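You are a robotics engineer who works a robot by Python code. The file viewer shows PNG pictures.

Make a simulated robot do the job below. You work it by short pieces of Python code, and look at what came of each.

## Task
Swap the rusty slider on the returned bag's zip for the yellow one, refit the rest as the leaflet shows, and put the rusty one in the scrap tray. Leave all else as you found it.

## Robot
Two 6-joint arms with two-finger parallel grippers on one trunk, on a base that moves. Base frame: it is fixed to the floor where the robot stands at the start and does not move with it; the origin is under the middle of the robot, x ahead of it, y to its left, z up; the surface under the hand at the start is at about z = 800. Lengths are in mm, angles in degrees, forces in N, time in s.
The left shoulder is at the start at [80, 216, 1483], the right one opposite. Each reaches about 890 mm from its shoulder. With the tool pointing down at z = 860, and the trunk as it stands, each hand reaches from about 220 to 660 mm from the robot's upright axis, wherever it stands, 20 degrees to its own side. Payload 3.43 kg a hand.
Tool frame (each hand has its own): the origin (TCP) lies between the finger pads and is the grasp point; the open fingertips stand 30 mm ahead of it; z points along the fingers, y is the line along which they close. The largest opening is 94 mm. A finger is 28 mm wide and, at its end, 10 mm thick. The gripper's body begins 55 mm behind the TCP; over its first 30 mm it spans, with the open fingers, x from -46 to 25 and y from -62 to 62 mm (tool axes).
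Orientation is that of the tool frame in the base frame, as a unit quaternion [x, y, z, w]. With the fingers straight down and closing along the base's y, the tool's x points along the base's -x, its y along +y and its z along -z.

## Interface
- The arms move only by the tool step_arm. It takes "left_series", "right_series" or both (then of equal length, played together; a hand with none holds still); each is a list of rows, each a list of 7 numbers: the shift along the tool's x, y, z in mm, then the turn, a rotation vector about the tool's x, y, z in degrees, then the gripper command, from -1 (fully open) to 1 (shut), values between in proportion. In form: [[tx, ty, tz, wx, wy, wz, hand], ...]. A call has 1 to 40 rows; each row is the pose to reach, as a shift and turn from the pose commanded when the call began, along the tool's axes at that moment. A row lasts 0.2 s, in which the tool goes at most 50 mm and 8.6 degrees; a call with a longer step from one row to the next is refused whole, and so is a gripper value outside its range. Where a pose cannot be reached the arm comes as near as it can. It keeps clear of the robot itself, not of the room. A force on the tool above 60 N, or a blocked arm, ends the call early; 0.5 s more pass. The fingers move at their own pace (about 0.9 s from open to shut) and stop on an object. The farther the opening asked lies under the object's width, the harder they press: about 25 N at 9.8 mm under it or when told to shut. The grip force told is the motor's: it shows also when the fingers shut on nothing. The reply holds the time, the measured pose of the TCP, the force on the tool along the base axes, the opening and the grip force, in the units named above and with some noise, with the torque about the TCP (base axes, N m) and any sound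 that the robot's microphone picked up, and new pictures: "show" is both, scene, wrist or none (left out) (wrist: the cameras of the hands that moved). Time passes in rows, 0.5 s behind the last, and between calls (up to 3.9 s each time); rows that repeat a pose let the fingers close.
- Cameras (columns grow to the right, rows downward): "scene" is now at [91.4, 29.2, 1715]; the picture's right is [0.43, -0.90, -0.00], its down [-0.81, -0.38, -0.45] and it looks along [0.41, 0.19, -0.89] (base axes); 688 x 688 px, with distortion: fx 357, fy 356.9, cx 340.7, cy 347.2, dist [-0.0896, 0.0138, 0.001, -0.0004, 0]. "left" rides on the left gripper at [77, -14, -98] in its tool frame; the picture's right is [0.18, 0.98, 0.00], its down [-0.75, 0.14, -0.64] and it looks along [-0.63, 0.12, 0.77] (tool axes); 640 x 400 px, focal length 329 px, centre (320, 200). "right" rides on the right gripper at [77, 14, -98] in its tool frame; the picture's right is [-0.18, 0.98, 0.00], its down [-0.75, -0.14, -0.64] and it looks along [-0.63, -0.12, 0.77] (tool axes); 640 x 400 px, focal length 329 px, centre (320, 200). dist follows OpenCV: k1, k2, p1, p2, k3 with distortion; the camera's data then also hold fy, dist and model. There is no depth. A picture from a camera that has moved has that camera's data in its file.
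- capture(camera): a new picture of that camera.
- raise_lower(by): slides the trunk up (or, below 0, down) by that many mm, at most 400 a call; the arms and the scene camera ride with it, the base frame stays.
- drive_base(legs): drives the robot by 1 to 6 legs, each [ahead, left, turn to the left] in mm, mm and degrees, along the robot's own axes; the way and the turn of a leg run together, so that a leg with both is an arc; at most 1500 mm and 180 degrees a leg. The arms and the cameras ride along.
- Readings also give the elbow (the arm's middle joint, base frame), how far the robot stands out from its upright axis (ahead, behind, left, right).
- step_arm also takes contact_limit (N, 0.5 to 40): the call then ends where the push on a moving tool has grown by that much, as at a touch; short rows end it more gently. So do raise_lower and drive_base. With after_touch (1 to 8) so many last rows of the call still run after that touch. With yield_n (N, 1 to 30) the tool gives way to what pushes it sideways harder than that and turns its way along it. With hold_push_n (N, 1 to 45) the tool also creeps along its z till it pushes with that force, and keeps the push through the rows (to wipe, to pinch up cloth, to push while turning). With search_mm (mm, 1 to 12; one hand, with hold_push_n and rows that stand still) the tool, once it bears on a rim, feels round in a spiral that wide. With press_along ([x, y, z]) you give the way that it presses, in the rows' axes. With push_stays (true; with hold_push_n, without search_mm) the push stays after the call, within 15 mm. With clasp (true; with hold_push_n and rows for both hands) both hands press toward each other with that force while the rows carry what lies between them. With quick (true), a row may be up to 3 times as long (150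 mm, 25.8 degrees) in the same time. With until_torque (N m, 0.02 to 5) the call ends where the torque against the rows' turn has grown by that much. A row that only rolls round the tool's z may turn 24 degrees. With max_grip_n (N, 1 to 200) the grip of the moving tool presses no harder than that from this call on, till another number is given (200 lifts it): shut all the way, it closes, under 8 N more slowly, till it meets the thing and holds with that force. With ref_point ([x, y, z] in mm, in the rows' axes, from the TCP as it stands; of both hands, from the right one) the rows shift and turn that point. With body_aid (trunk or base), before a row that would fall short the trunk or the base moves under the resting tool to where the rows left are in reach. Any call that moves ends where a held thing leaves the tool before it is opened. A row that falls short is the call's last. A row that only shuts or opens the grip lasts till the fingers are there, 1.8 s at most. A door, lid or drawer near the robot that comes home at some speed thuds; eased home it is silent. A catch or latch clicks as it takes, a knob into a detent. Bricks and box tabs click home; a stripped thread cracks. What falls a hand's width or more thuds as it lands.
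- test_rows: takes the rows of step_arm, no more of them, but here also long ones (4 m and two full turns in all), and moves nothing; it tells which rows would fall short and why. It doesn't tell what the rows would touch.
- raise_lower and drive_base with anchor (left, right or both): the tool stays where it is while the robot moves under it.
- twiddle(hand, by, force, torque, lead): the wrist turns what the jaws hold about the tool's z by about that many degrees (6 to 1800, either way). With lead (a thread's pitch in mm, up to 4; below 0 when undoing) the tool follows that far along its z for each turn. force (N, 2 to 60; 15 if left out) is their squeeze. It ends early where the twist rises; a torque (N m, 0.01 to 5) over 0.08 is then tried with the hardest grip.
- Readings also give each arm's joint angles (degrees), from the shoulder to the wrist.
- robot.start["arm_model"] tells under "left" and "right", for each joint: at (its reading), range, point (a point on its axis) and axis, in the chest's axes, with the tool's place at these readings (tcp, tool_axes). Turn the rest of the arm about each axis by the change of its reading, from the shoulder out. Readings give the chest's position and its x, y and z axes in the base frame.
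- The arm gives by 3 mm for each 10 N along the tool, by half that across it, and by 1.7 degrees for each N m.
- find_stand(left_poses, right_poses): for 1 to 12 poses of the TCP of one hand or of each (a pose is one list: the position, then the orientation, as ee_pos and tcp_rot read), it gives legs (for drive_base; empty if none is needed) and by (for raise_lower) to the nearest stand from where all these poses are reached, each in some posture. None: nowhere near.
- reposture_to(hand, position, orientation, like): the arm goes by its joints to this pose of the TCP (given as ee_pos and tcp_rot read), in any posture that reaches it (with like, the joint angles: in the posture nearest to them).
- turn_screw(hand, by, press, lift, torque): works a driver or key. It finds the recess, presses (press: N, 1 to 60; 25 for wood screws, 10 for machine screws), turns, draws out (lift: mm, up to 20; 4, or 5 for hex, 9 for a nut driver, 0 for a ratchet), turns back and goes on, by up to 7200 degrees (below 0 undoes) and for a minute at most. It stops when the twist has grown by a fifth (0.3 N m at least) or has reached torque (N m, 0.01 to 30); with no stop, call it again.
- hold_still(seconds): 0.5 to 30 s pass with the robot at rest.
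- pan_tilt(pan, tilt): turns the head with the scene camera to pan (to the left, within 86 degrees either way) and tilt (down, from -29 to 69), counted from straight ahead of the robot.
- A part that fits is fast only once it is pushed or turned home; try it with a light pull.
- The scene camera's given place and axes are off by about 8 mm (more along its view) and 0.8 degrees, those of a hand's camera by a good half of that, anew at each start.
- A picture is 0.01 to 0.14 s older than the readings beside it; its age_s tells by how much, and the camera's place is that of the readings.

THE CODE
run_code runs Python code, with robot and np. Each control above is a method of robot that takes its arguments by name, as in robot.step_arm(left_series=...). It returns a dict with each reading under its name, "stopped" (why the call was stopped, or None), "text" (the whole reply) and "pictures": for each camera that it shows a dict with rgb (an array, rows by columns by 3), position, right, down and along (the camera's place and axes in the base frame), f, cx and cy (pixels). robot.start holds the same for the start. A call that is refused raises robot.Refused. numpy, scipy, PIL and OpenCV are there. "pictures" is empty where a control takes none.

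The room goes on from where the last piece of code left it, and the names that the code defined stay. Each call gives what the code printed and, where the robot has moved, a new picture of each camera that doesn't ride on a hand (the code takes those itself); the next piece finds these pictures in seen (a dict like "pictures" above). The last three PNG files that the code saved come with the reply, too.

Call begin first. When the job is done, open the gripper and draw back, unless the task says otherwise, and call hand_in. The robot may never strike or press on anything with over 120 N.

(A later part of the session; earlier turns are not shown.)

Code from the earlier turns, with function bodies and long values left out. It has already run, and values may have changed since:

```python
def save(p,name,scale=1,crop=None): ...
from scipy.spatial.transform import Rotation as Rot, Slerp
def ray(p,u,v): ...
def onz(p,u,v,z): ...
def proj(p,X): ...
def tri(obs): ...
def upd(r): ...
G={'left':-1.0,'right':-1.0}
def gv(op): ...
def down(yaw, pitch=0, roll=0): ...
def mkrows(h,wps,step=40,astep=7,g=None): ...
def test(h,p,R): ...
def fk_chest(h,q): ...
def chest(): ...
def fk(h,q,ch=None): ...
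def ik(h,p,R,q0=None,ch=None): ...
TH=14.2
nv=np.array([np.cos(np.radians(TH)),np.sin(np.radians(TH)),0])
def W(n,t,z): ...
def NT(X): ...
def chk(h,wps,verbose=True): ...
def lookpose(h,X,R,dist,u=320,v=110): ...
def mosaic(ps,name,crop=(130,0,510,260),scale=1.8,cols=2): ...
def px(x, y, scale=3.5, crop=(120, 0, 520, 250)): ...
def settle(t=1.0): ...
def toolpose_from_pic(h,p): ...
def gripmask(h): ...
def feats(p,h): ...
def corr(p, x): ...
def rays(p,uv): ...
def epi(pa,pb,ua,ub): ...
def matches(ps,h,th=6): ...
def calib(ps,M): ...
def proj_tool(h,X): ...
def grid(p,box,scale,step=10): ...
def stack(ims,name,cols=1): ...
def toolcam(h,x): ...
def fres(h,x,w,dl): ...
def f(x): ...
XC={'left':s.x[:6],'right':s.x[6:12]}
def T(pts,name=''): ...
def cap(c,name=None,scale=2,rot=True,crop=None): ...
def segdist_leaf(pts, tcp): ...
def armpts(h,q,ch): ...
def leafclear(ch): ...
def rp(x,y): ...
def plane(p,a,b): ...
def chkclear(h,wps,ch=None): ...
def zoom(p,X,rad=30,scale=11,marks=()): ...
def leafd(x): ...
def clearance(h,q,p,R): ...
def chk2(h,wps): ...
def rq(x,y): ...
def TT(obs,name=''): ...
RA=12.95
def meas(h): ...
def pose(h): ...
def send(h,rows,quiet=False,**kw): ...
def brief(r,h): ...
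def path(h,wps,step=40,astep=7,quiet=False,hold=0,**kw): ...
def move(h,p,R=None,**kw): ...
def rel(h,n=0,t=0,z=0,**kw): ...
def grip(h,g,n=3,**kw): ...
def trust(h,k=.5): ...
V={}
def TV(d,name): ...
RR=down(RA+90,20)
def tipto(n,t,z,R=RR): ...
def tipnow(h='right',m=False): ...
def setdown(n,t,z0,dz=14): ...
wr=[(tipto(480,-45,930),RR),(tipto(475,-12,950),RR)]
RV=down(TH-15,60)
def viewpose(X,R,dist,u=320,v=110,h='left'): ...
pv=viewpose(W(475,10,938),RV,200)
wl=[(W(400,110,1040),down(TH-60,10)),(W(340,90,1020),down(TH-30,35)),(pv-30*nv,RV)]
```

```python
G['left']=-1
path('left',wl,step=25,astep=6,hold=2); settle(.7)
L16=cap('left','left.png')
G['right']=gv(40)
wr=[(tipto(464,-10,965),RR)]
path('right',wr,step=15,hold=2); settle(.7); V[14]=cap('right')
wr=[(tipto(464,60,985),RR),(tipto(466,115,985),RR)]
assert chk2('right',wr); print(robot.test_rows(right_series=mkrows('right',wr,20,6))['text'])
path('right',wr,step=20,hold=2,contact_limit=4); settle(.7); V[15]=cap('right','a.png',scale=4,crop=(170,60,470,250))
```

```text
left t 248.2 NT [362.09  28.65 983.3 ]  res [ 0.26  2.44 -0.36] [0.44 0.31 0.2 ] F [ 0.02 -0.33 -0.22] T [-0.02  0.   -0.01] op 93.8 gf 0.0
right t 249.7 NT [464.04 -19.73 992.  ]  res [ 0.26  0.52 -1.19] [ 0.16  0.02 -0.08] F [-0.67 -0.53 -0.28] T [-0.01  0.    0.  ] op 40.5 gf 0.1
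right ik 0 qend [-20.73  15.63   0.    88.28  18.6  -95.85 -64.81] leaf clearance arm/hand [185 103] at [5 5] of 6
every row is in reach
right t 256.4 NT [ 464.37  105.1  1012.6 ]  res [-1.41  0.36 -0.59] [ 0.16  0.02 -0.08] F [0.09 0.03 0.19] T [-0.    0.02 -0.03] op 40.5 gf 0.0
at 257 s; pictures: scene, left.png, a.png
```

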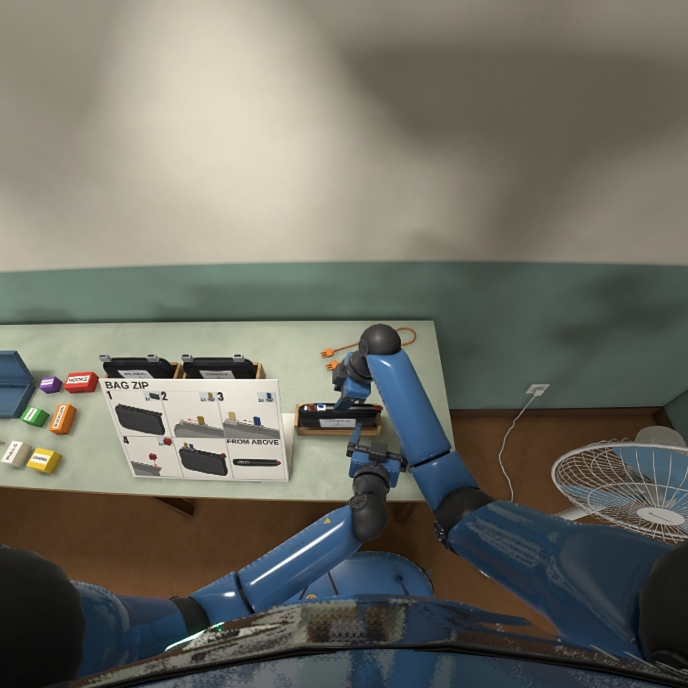

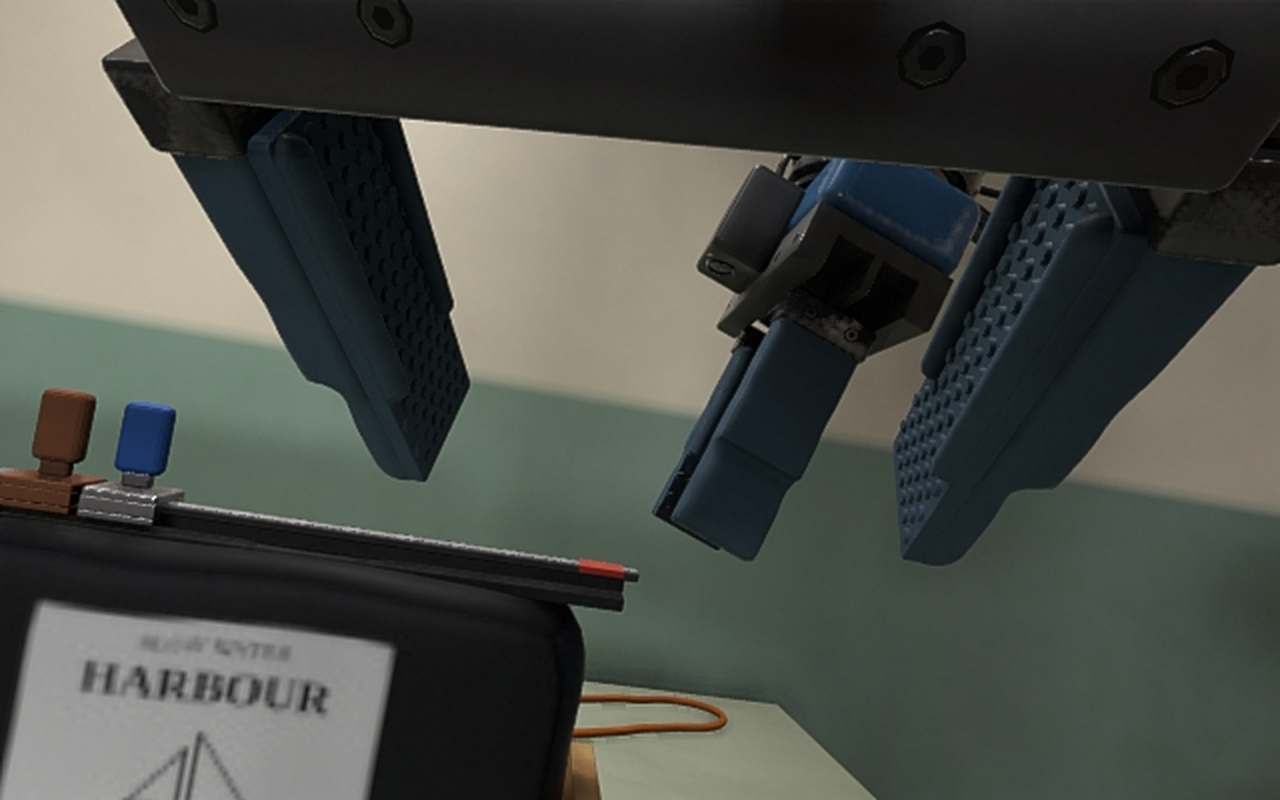

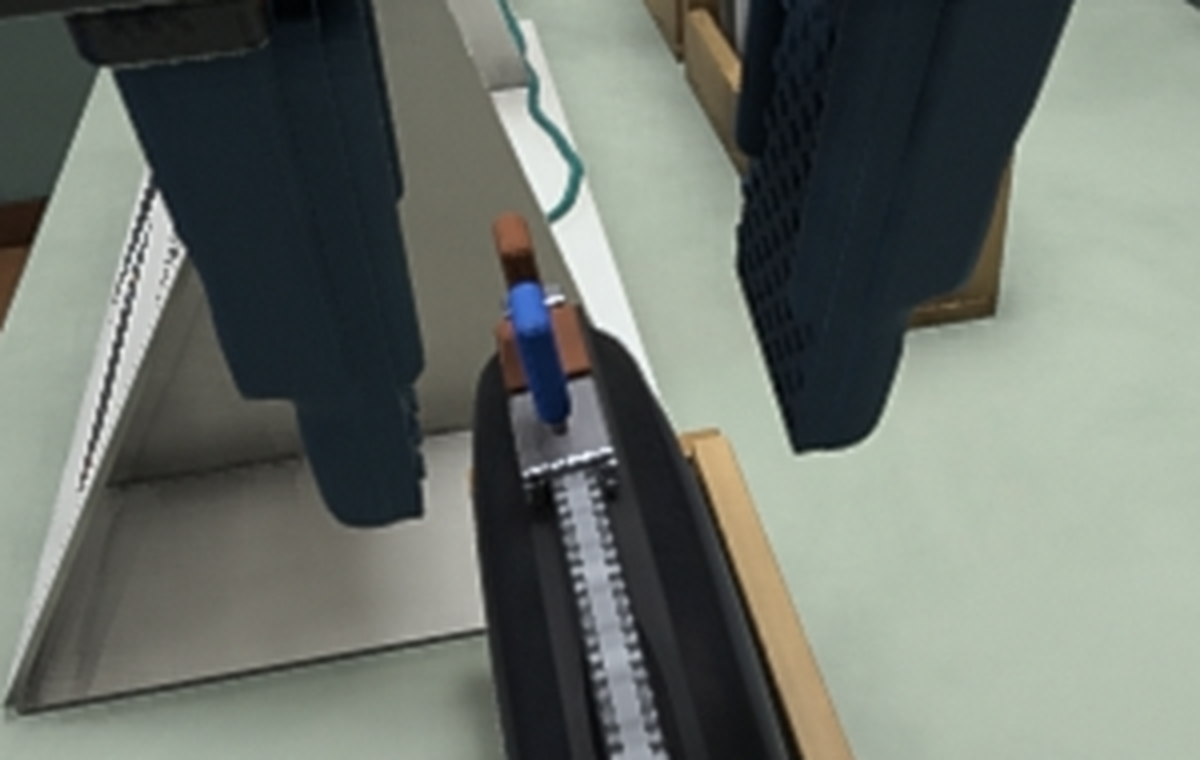

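```python
L17=cap('left')
stack([zoom(V[15],W(465,163,950),40,9),zoom(L17,W(465,170,950),40,9),zoom(V[14],W(464,18,937),20,18),zoom(L17,W(464,18,935),20,18)],'c.png',2)
```

```text
at 257 s; pictures: c.png
```

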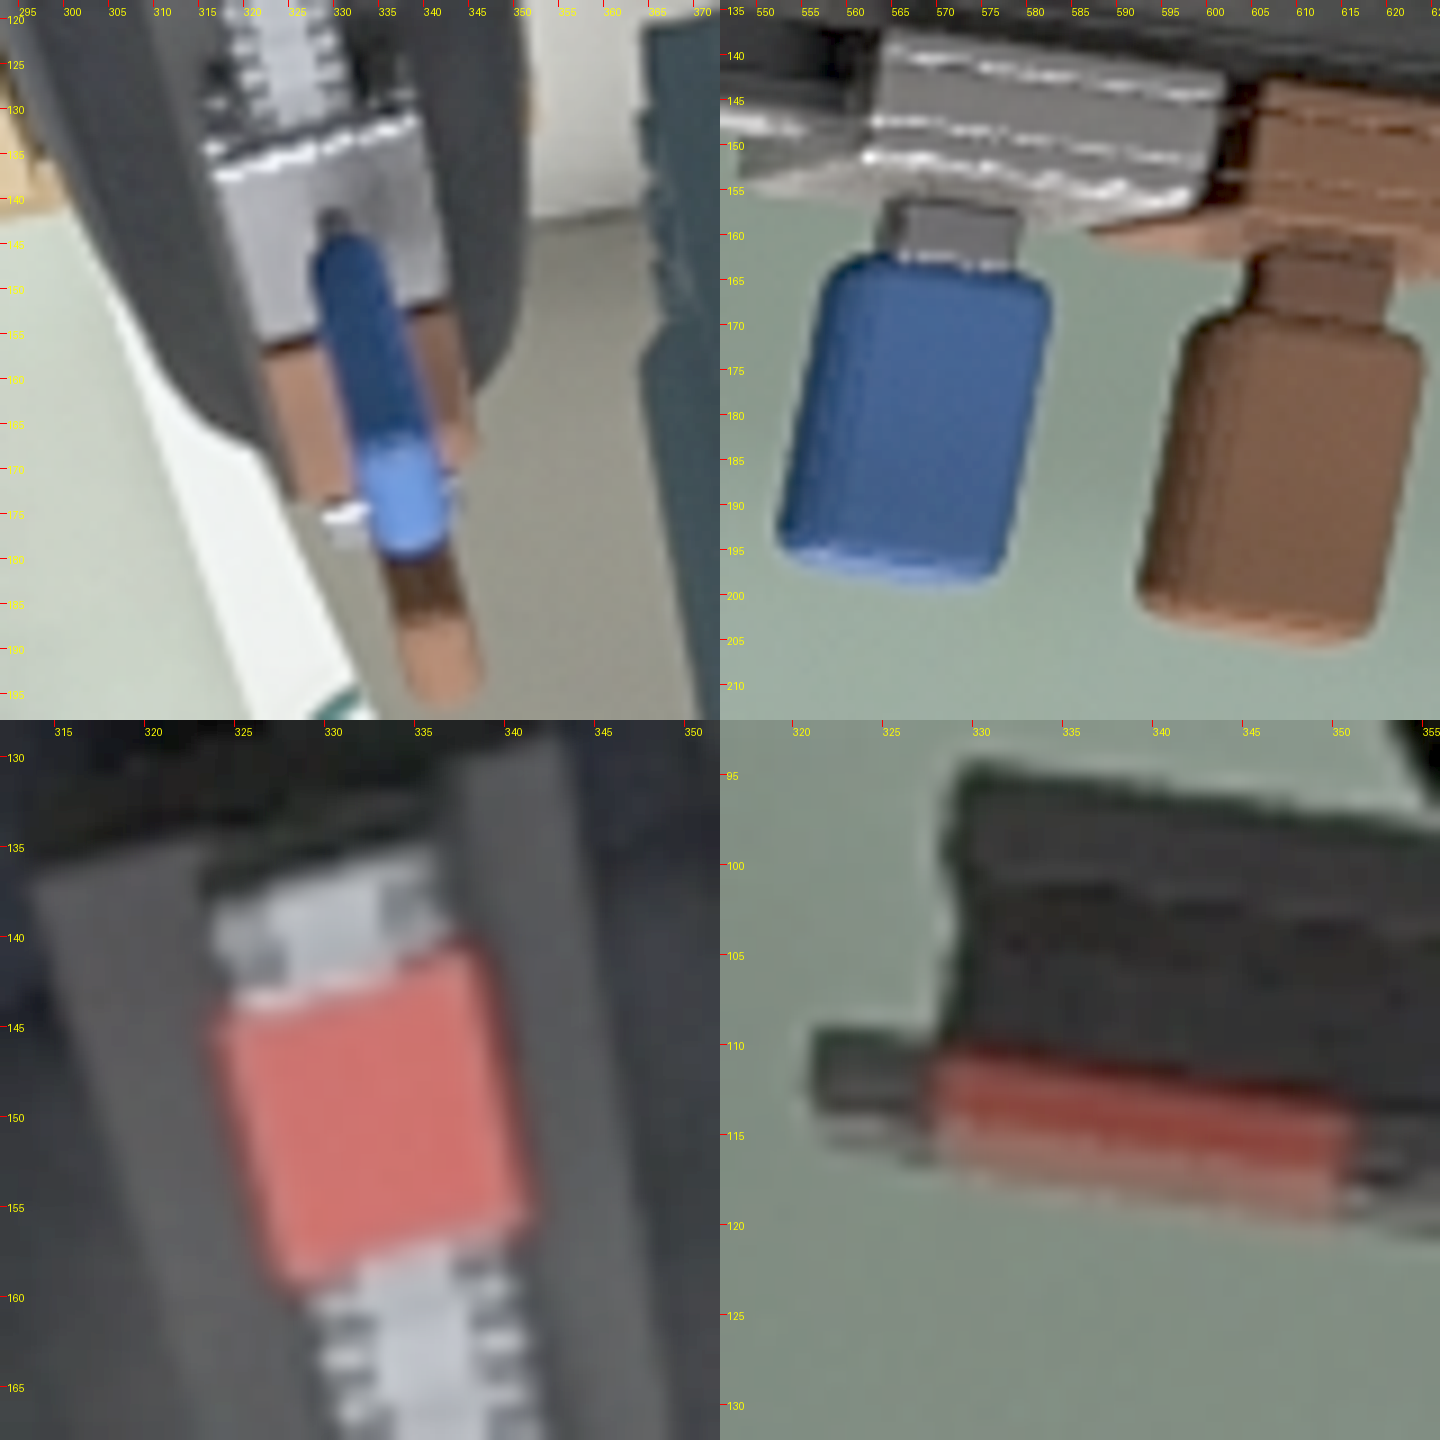

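```python
b1=TT([(V[15],339.5,130.5),(L17,561.5,151.5)],'body near front')
b2=TT([(V[15],316.5,137.3),(L17,547.5,155)],'body near back')
b3=TT([(V[15],342.7,151.3),(L17,599,156)],'body far front')
bt=TT([(V[15],337.5,173),(L17,564.5,197)],'tab top')
rt=TT([(V[15],342,191),(L17,605,203.5)],'rust tab top')
s1=TT([(V[14],338.3,140.2),(L17,327.5,114.2)],'seat near front')
s2=TT([(V[14],323.8,144.5),(L17,327.5,117.3)],'seat near back')
s3=TT([(V[14],341.8,156),(L17,351,117)],'seat far front')
bc=(b2+b3)/2; print('body centre',bc,'lean',np.degrees(np.arctan2(bc[0]-bt[0],bt[2]-bc[2])),np.degrees(np.arctan2(b2[2]-b1[2],b2[0]-b1[0])))
sc=(s2+s3)/2; print('seat centre',sc)
print('rail in L17',[NT(np.array(o)+d*((n-NT(o)[0])/(d@nv))) for (o,d),n in [(ray(L17,*rp(185,507)),462),(ray(L17,*rp(380,535)),461),(ray(L17,*rp(570,562)),460)]])
```

```text
body near front [458.41 149.99 939.62] [array([0.2, 0.5]), array([-0.4, -0.5])]
body near back [473.39 150.22 941.6 ] [array([0.2, 0.5]), array([-0.4, -0.4])]
body far front [459.41 170.44 939.42] [array([-0.1, -0.3]), array([0.2, 0.3])]
tab top [463.23 160.26 964.7 ] [array([0.5, 0.9]), array([-0.6, -0.9])]
rust tab top [463.41 182.22 964.61] [array([0.5, 0.9]), array([-0.7, -1.1])]
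seat near front [459.53  12.81 936.86] [array([-0. ,  1.3]), array([-0.6, -1. ])]
seat near back [467.94  12.06 938.3 ] [array([0. , 0.6]), array([-0.2, -0.4])]
seat far front [459.57  27.86 936.63] [array([0. , 0.9]), array([-0.4, -0.8])]
body centre [466.4  160.33 940.51] lean 7.47083200250815 7.538556395277675
seat centre [463.75  19.96 937.47]
rail in L17 [array([462.  , 144.03, 937.85]), array([461.  ,  88.64, 937.84]), array([460.  ,  30.85, 937.92])]
at 257 s; pictures: none, as the robot has not moved
```

```python
ET=np.array([np.cos(np.radians(RA+90)),np.sin(np.radians(RA+90)),0]); EN0=np.array([np.cos(np.radians(RA)),np.sin(np.radians(RA)),0])
def setlean(a):
    global RL,EU,EN,RLn
    RL=Rot.from_rotvec(ET*np.radians(-a)); EU=RL.apply([0,0,1]); EN=RL.apply(EN0); RLn=RL*RR
setlean(6.8); print(NT(EU),NT(ET))
def tipw(X,R=None): R=RLn if R is None else R; return np.array(X)-30*R.apply([0,0,1])
def rr(n=0,t=0,u=0,h='right',**kw): return move(h,pose(h)[0]+n*EN+t*ET+u*EU,None,**kw)
BG=W(*bc)+5.5*EU-3*ET
G['right']=gv(26)
wr=[(tipw(BG+32*EU-25*ET),RLn),(tipw(BG+28*EU-8*ET),RLn)]
assert chk2('right',wr); print(robot.test_rows(right_series=mkrows('right',wr+[(tipw(BG),RLn),(tipw(BG-180*ET),RLn)],20,6))['text'])
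path('right',wr,step=10,hold=2,contact_limit=4); settle(.5); trust('right',.5)
move('right',tipw(BG),RLn,step=5,hold=2,contact_limit=3); brief(settle(.7),'right'); print(tipnow(m=True),NT(BG))
V[16]=cap('right','a.png',scale=4,crop=(170,60,470,250)); L18=cap('left','left.png')
```

```text
[-0.12  0.    0.99] [0.02 1.   0.  ]
right ik 0 qend [-26.4   13.22   0.    89.35  14.58 -87.25 -62.29] leaf clearance arm/hand [153  68] at [2 2] of 3
every row is in reach
right t 259.2 NT [ 456.99  138.32 1003.  ]  res [-1.64 -0.91  1.23] [ 0.03  0.13 -0.08] F [ 0.05  0.09 -0.35] T [ 0.03 -0.01  0.02] op 26.3 gf 0.1
right t 261.5 NT [463.21 147.38 972.3 ]  res [ 1.08  0.21 -1.66] [ 0.03  0.13 -0.08] F [ 0.19  0.09 -0.25] T [0.   0.02 0.03] op 26.3 gf 0.2
right t 262.2 NT [463.4  147.33 972.  ]  res [ 1.28  0.16 -1.96] [ 0.03  0.13 -0.08] F [0.   0.09 0.1 ] T [0.   0.01 0.03] op 26.3 gf 0.1
[466.91 157.52 944.  ] [465.68 157.35 945.97]
at 262 s; pictures: scene, a.png, left.png
```

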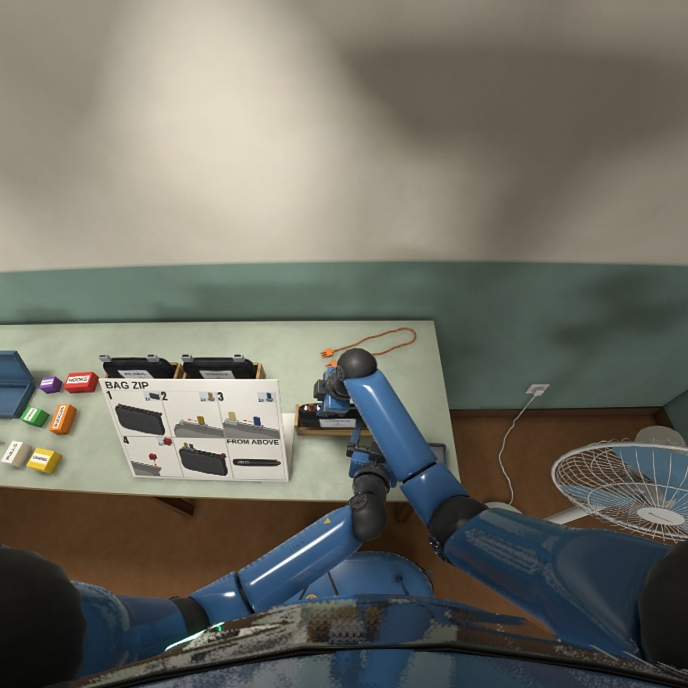

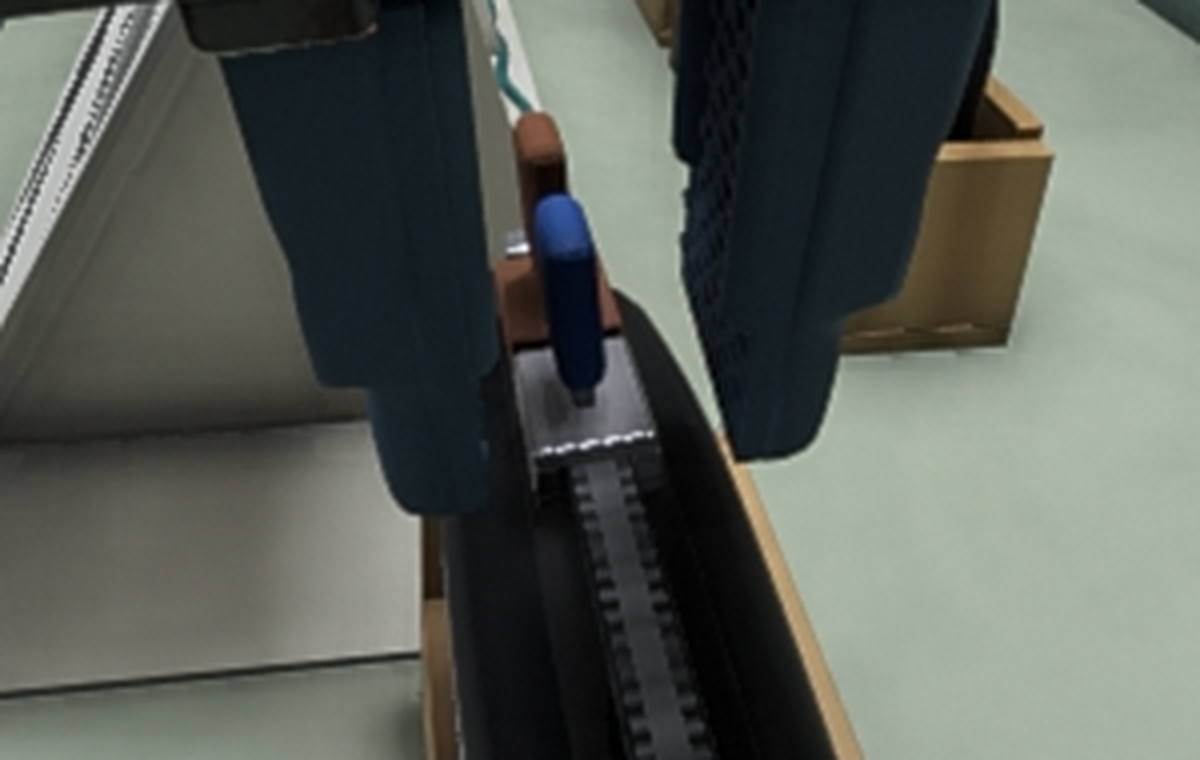

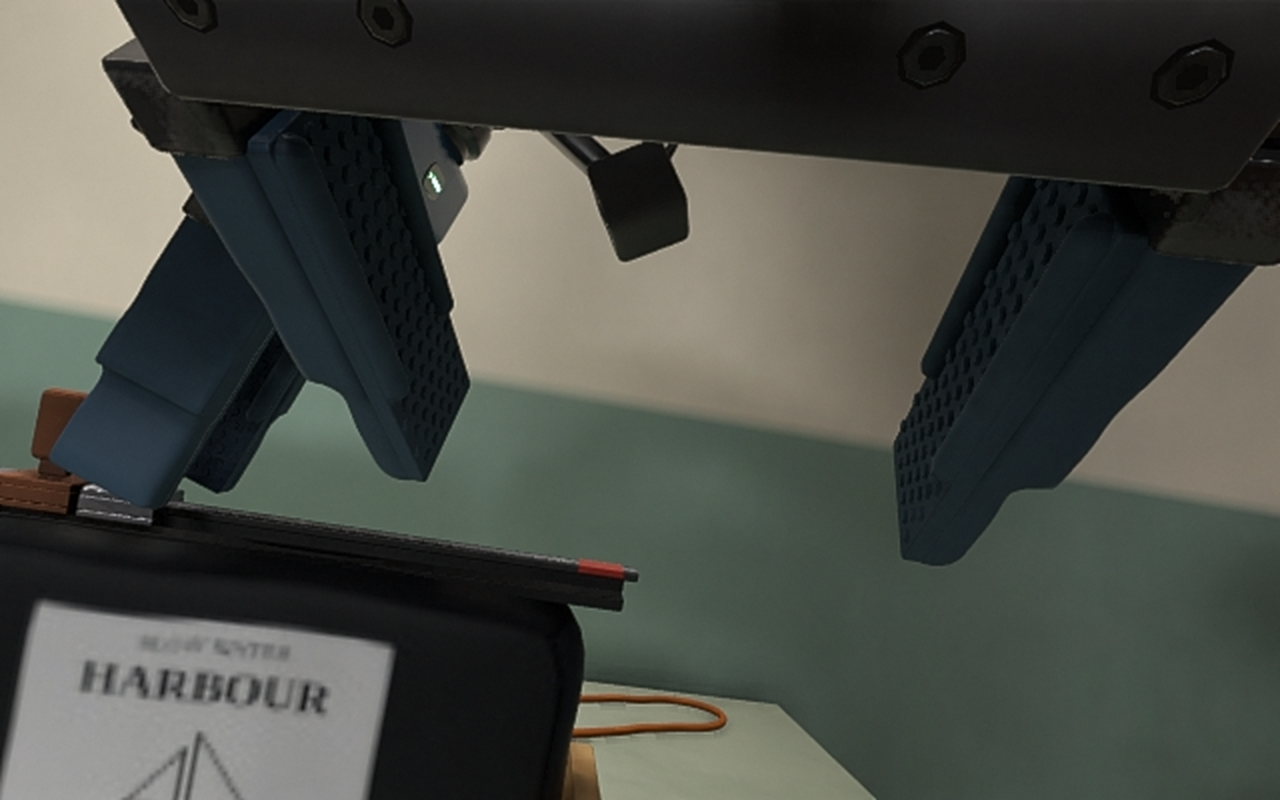

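```python
def cr(x,y,crop=(170,60,470,250),s=4): return crop[2]-x/s,crop[3]-y/s
def onplane(p,u,v,X0,nrm):
    o,d=ray(p,u,v); return o+d*((X0-o)@nrm)/(d@nrm)
p,R=meas('right'); tipm=p+30*R.apply([0,0,1])
for h in (-1.5,0,1.5):
    C=np.array([onplane(V[16],*cr(*q),W(*bc)+h*EU,EU) for q in [(533,455),(657,432),(513,355),(625,335)]])
    c=C.mean(0)-tipm; print(h,'rel tip n,t,u',c@EN,c@ET,c@EU,'width',(C[1]-C[0])@EN,(C[1]-C[0])@ET,'len',(C[2]-C[0])@ET,(C[2]-C[0])@EN)
```

```text
-1.5 rel tip n,t,u -0.22832405845062506 4.241430989493612 -4.90211859552138 width 14.90112628741647 0.45244742748043354 len 19.59779569735188 -0.03902739850799583
0 rel tip n,t,u -0.4291647556043808 2.3979620949175553 -3.4021185955214475 width 14.685238098017077 0.44589234875470357 len 19.313861949814058 -0.03846196779904027
1.5 rel tip n,t,u -0.6300054527581511 0.5544932003415112 -1.9021185955211697 width 14.46934990861766 0.43933727002880696 len 19.029928202276196 -0.037896537090138974
at 262 s; pictures: none, as the robot has not moved
```

```python
rr(u=1.5,n=-.3,hold=2)
send('right',[[0,0,0,0,0,0,gv(o)] for o in (18,12,9,7,5,3,0,0)],max_grip_n=30); G['right']=1
grip('right',1,3); brief(settle(.5),'right')
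V[17]=cap('right','a.png',scale=4,crop=(170,60,470,250))
for i in range(3):
    r=rr(t=-4,step=2,hold=2,contact_limit=6)
    if r['stopped']: break
L18=cap('left','left.png')
```

```text
right t 262.9 NT [462.77 148.1  975.3 ]  res [ 1.12  0.93 -0.12] [ 0.03  0.13 -0.08] F [ 0.22  0.12 -0.48] T [-0.   -0.02  0.02] op 26.3 gf 0.1
right t 270.7 NT [463.23 148.71 973.1 ]  res [ 1.59  1.54 -2.32] [-0.02 -0.36 -0.08] F [-0.04 -0.04  0.03] T [ 0.01 -0.03 -0.01] op 5.5 gf 5.2
right t 271.4 NT [463.23 148.71 973.1 ]  res [ 1.59  1.54 -2.32] [-0.02 -0.36 -0.08] F [ 0.15 -0.04 -0.29] T [0.01 0.06 0.  ] op 5.5 gf 5.1
right t 271.9 NT [463.23 148.71 973.1 ]  res [ 1.59  1.54 -2.32] [-0.02 -0.36 -0.08] F [-0.1   0.24  0.1 ] T [0.01 0.01 0.  ] op 5.5 gf 5.6
right t 272.9 NT [463.36 142.69 974.1 ]  res [ 1.8  -0.48 -1.32] [-0.02 -0.36 -0.08] F [-0.36  0.39  1.01] T [-0.01  0.02 -0.01] op 5.5 gf 5.3
right t 273.9 NT [461.68 138.89 973.9 ]  res [ 0.21 -0.28 -1.52] [ 0.06 -0.3  -0.06] F [-0.15 -0.    0.1 ] T [0.   0.02 0.  ] op 5.5 gf 5.7
right t 274.9 NT [462.73 133.67 974.7 ]  res [ 1.35 -1.5  -0.72] [ 0.06 -0.3  -0.06] F [-0.1   0.15 -0.55] T [ 0.01 -0.    0.01] op 5.5 gf 5.9
at 275 s; pictures: scene, a.png, left.png
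```

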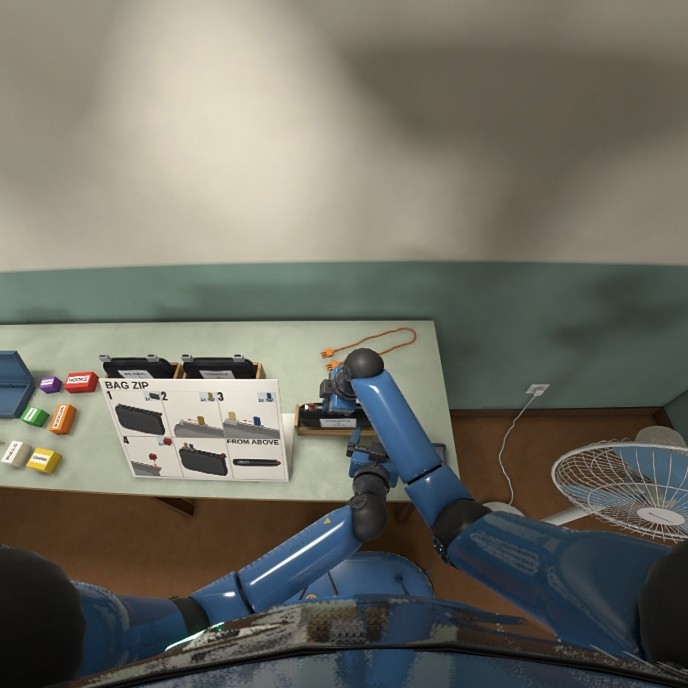

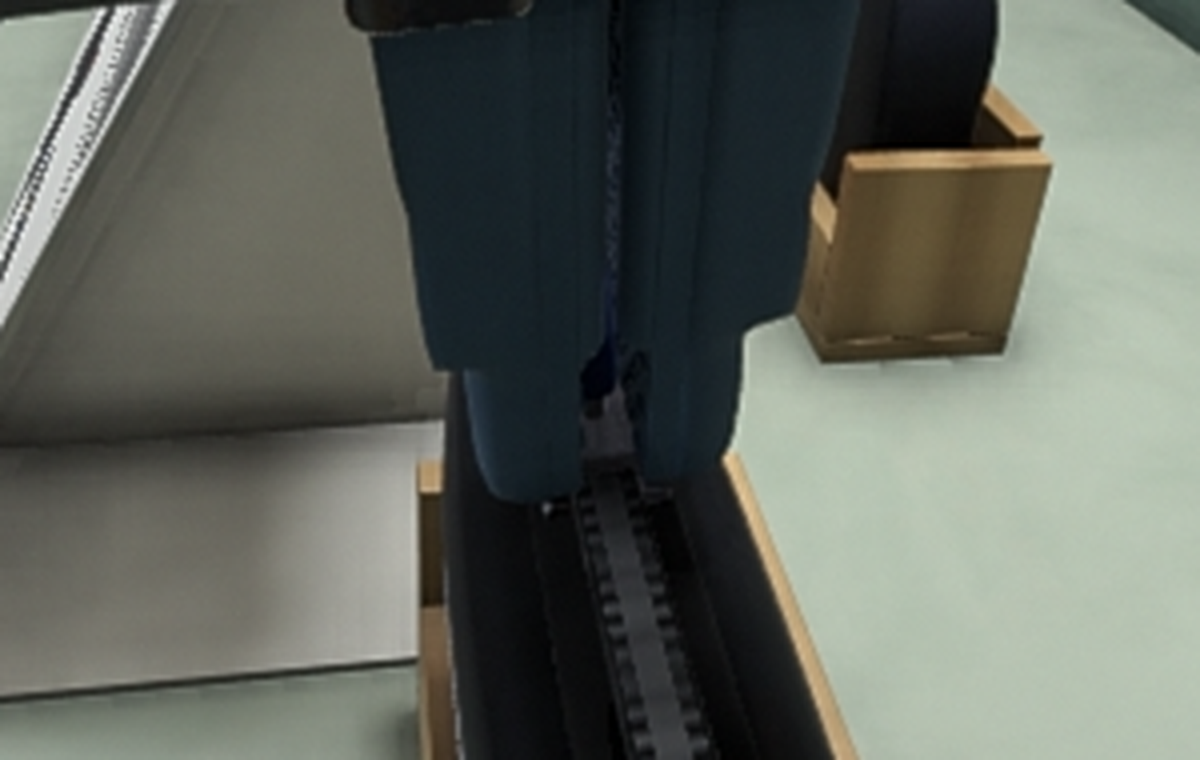

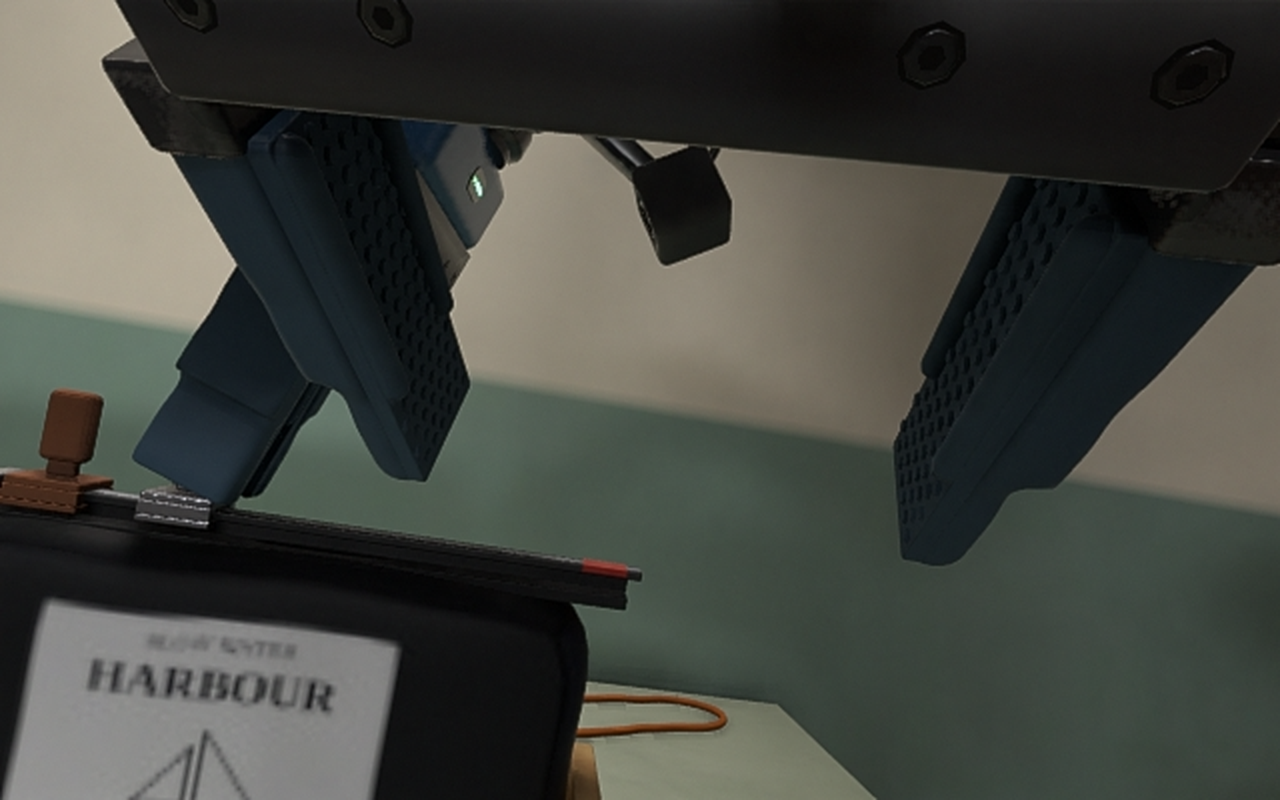

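```python
grip('right',1,4,max_grip_n=200)
for i in range(4):
    r=rr(t=-28.5,step=4,hold=2,contact_limit=4)
    if r['stopped']: break
brief(settle(.7),'right'); print(tipnow(m=True))
V[18]=cap('right','a.png',scale=4,crop=(170,60,470,250)); L19=cap('left','left.png')
stack([zoom(L19,W(464,22,940),45,10)],'c.png')
```

```text
right t 275.8 NT [462.73 133.67 974.7 ]  res [ 1.35 -1.5  -0.72] [ 0.06 -0.3  -0.06] F [-0.1   0.19 -0.2 ] T [-0.03  0.02  0.03] op 5.5 gf 5.7
right t 278.1 NT [462.24 106.87 974.1 ]  res [ 1.48  0.19 -1.32] [ 0.06 -0.3  -0.06] F [-0.33  0.11  0.32] T [ 0.    0.04 -0.02] op 5.5 gf 5.4
right t 280.6 NT [460.27  78.29 974.6 ]  res [ 0.13  0.1  -0.82] [ 0.06 -0.3  -0.06] F [-0.1   0.41 -0.23] T [0.02 0.03 0.  ] op 5.5 gf 5.7
right t 282.8 NT [459.9   51.56 974.2 ]  res [ 0.38  1.86 -1.22] [ 0.06 -0.3  -0.06] F [-0.37  0.35 -1.19] T [-0.05 -0.01 -0.01] op 5.5 gf 6.0
right t 285.0 NT [459.28  20.98 974.9 ]  res [ 0.38 -0.23 -0.52] [ 0.06 -0.3  -0.06] F [ 0.07  0.43 -1.43] T [-0.02  0.01 -0.05] op 5.5 gf 5.4
right t 285.7 NT [459.4   21.05 975.  ]  res [ 0.5  -0.15 -0.42] [ 0.06 -0.3  -0.06] F [ 0.22  0.17 -1.04] T [-0.02  0.   -0.02] op 5.5 gf 5.5
[463.12  31.26 947.04]
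at 286 s; pictures: scene, a.png, left.png, c.png
```

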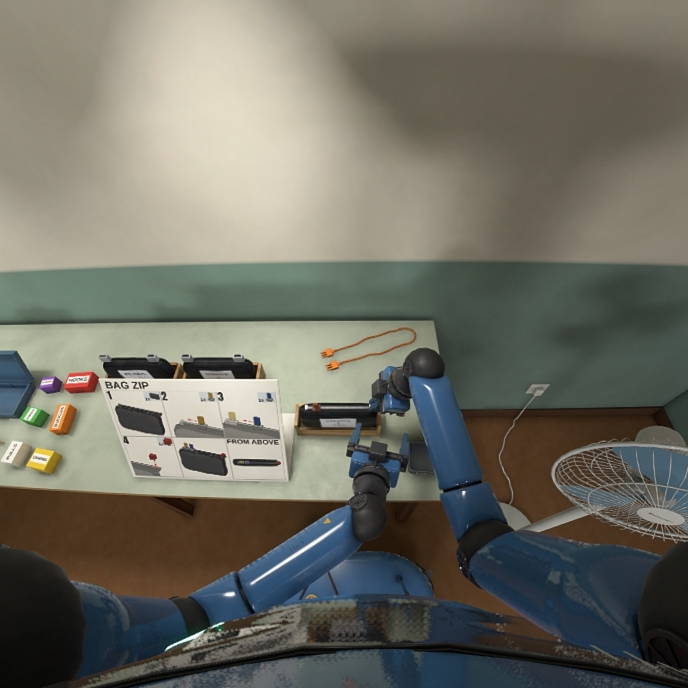

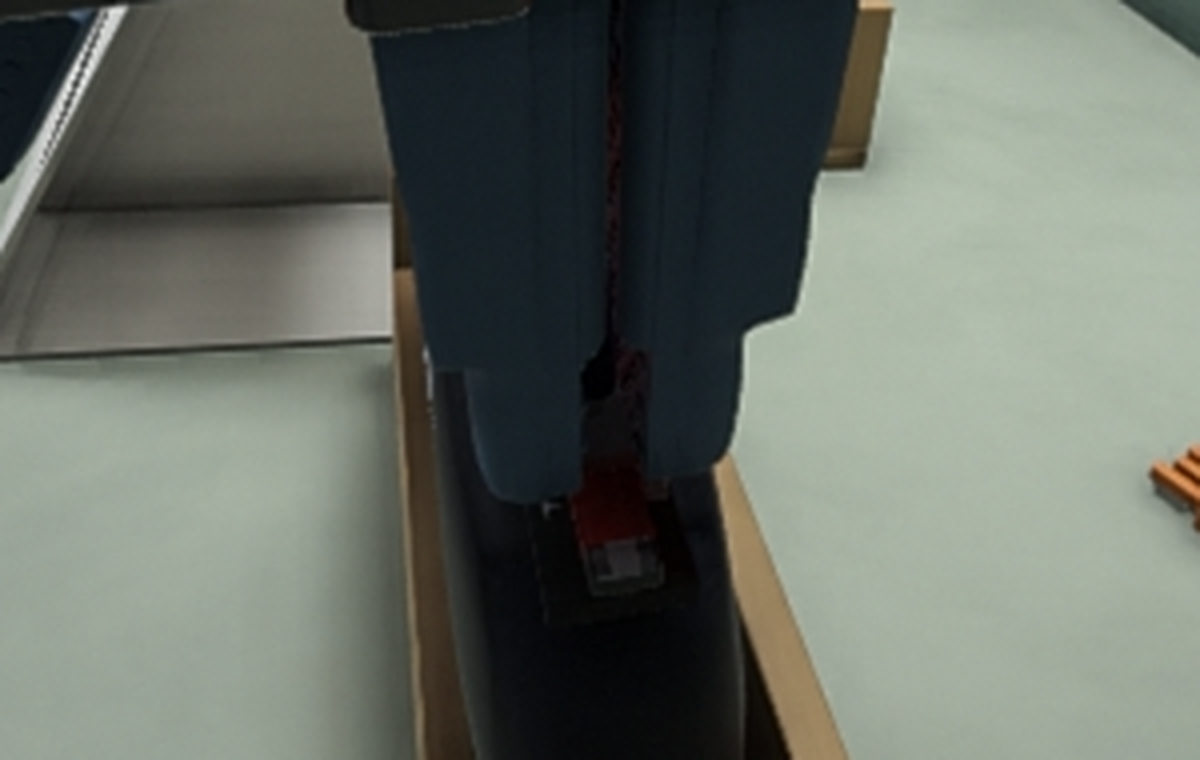

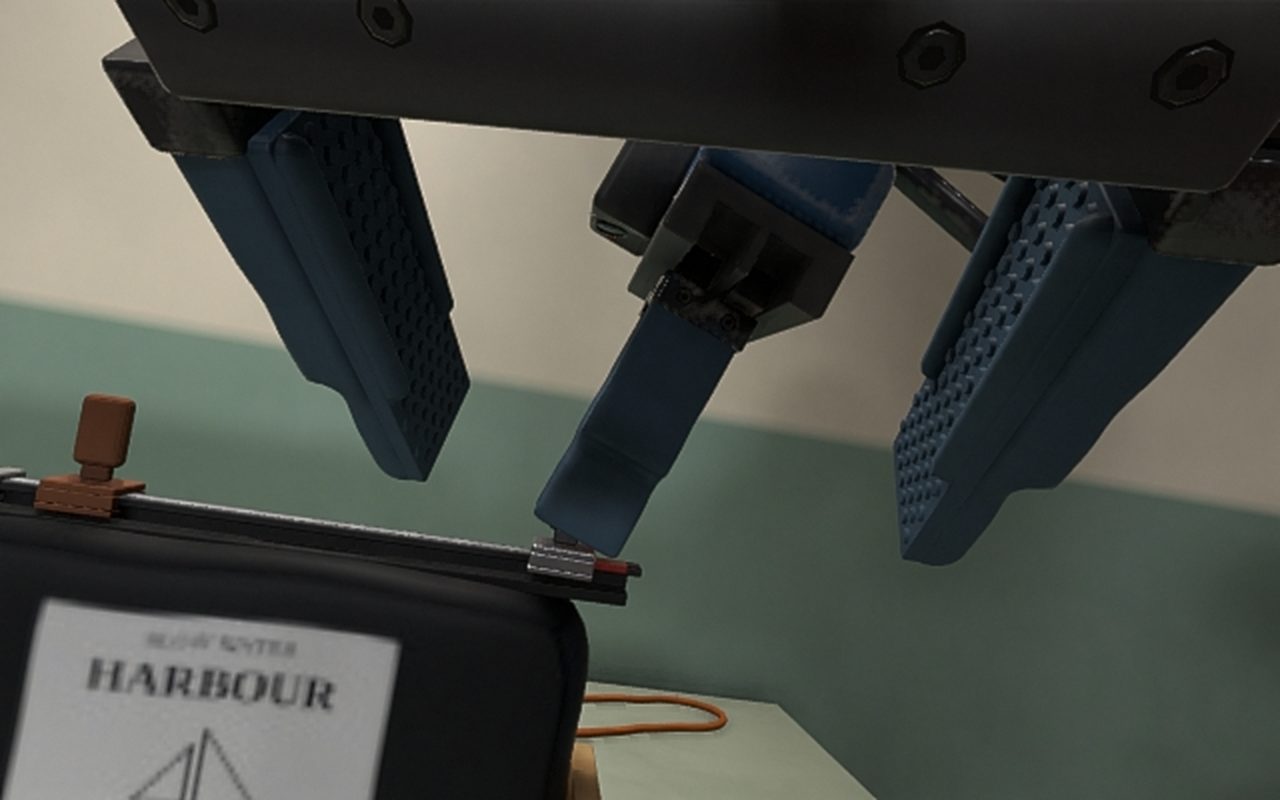

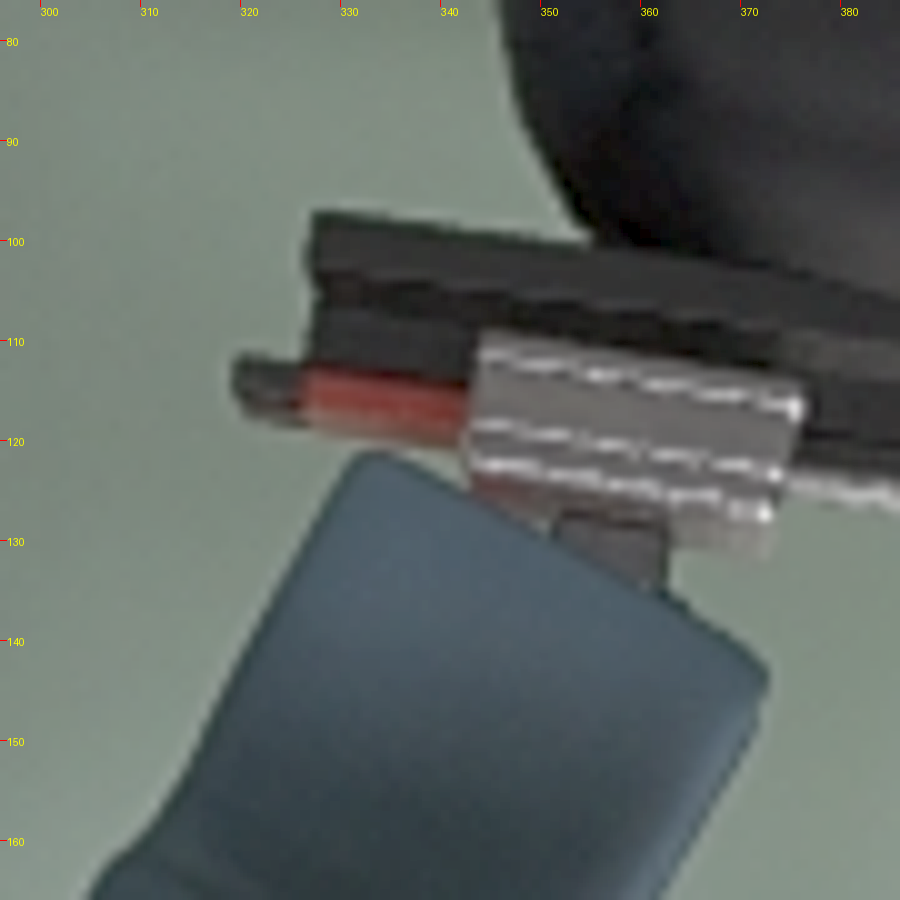

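```python
rr(u=-1.8,hold=3); brief(settle(.5),'right')
E=[cap('left')]
for dt in (-12,-12,-8,-6):
    r=rr(t=dt,step=2,hold=2,contact_limit=4); settle(.5); print(tipnow(m=True))
    E.append(cap('left')); V[('ex',len(E))]=cap('right')
    if r['stopped']: break
def lz(p,box=(275,85,375,145),s=7): return grid(p,box,s,10)
stack([lz(e) for e in E],'c.png',2)
stack([grid(V[('ex',k)],(280,90,360,170),7) for k in (2,3,4,5)],'b.png',2)
```

```text
right t 286.6 NT [459.81  20.64 973.1 ]  res [ 0.7  -0.56 -0.53] [-0.02 -0.36 -0.08] F [-0.15  0.03  0.09] T [-0.04  0.01  0.  ] op 5.5 gf 5.4
right t 287.1 NT [459.69  20.56 973.  ]  res [ 0.58 -0.63 -0.63] [ 0.06 -0.3  -0.06] F [ 0.1  -0.12 -0.3 ] T [ 0.02 -0.   -0.02] op 5.5 gf 5.3
right t 288.9 NT [459.07   8.75 973.9 ]  res [ 0.23 -0.45  0.27] [ 0.06 -0.3  -0.06] F [ 0.04 -0.1  -0.04] T [ 0.04 -0.02 -0.01] op 5.5 gf 5.0
[462.72  19.09 945.94]
right t 291.4 NT [459.33  -3.28 974.2 ]  res [ 0.74 -0.48  0.57] [ 0.06 -0.3  -0.06] F [-0.17  0.2   0.1 ] T [ 0.04 -0.01  0.03] op 5.5 gf 5.3
[463.17   7.01 946.24]
right t 293.2 NT [459.62 -11.09 973.  ]  res [ 1.21 -0.29 -0.63] [ 0.06 -0.3  -0.06] F [ 0.07  0.13 -0.72] T [-0.01  0.02 -0.01] op 5.5 gf 5.4
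[463.34  -0.88 945.04]
right t 294.9 NT [458.49 -18.02 974.7 ]  res [ 0.21 -1.23  1.07] [ 0.06 -0.28 -0.15] F [-0.22 -0.1  -0.16] T [ 0.01 -0.03 -0.01] op 5.5 gf 5.7
[462.32  -7.73 946.74]
at 295 s; pictures: scene, c.png, b.png
```

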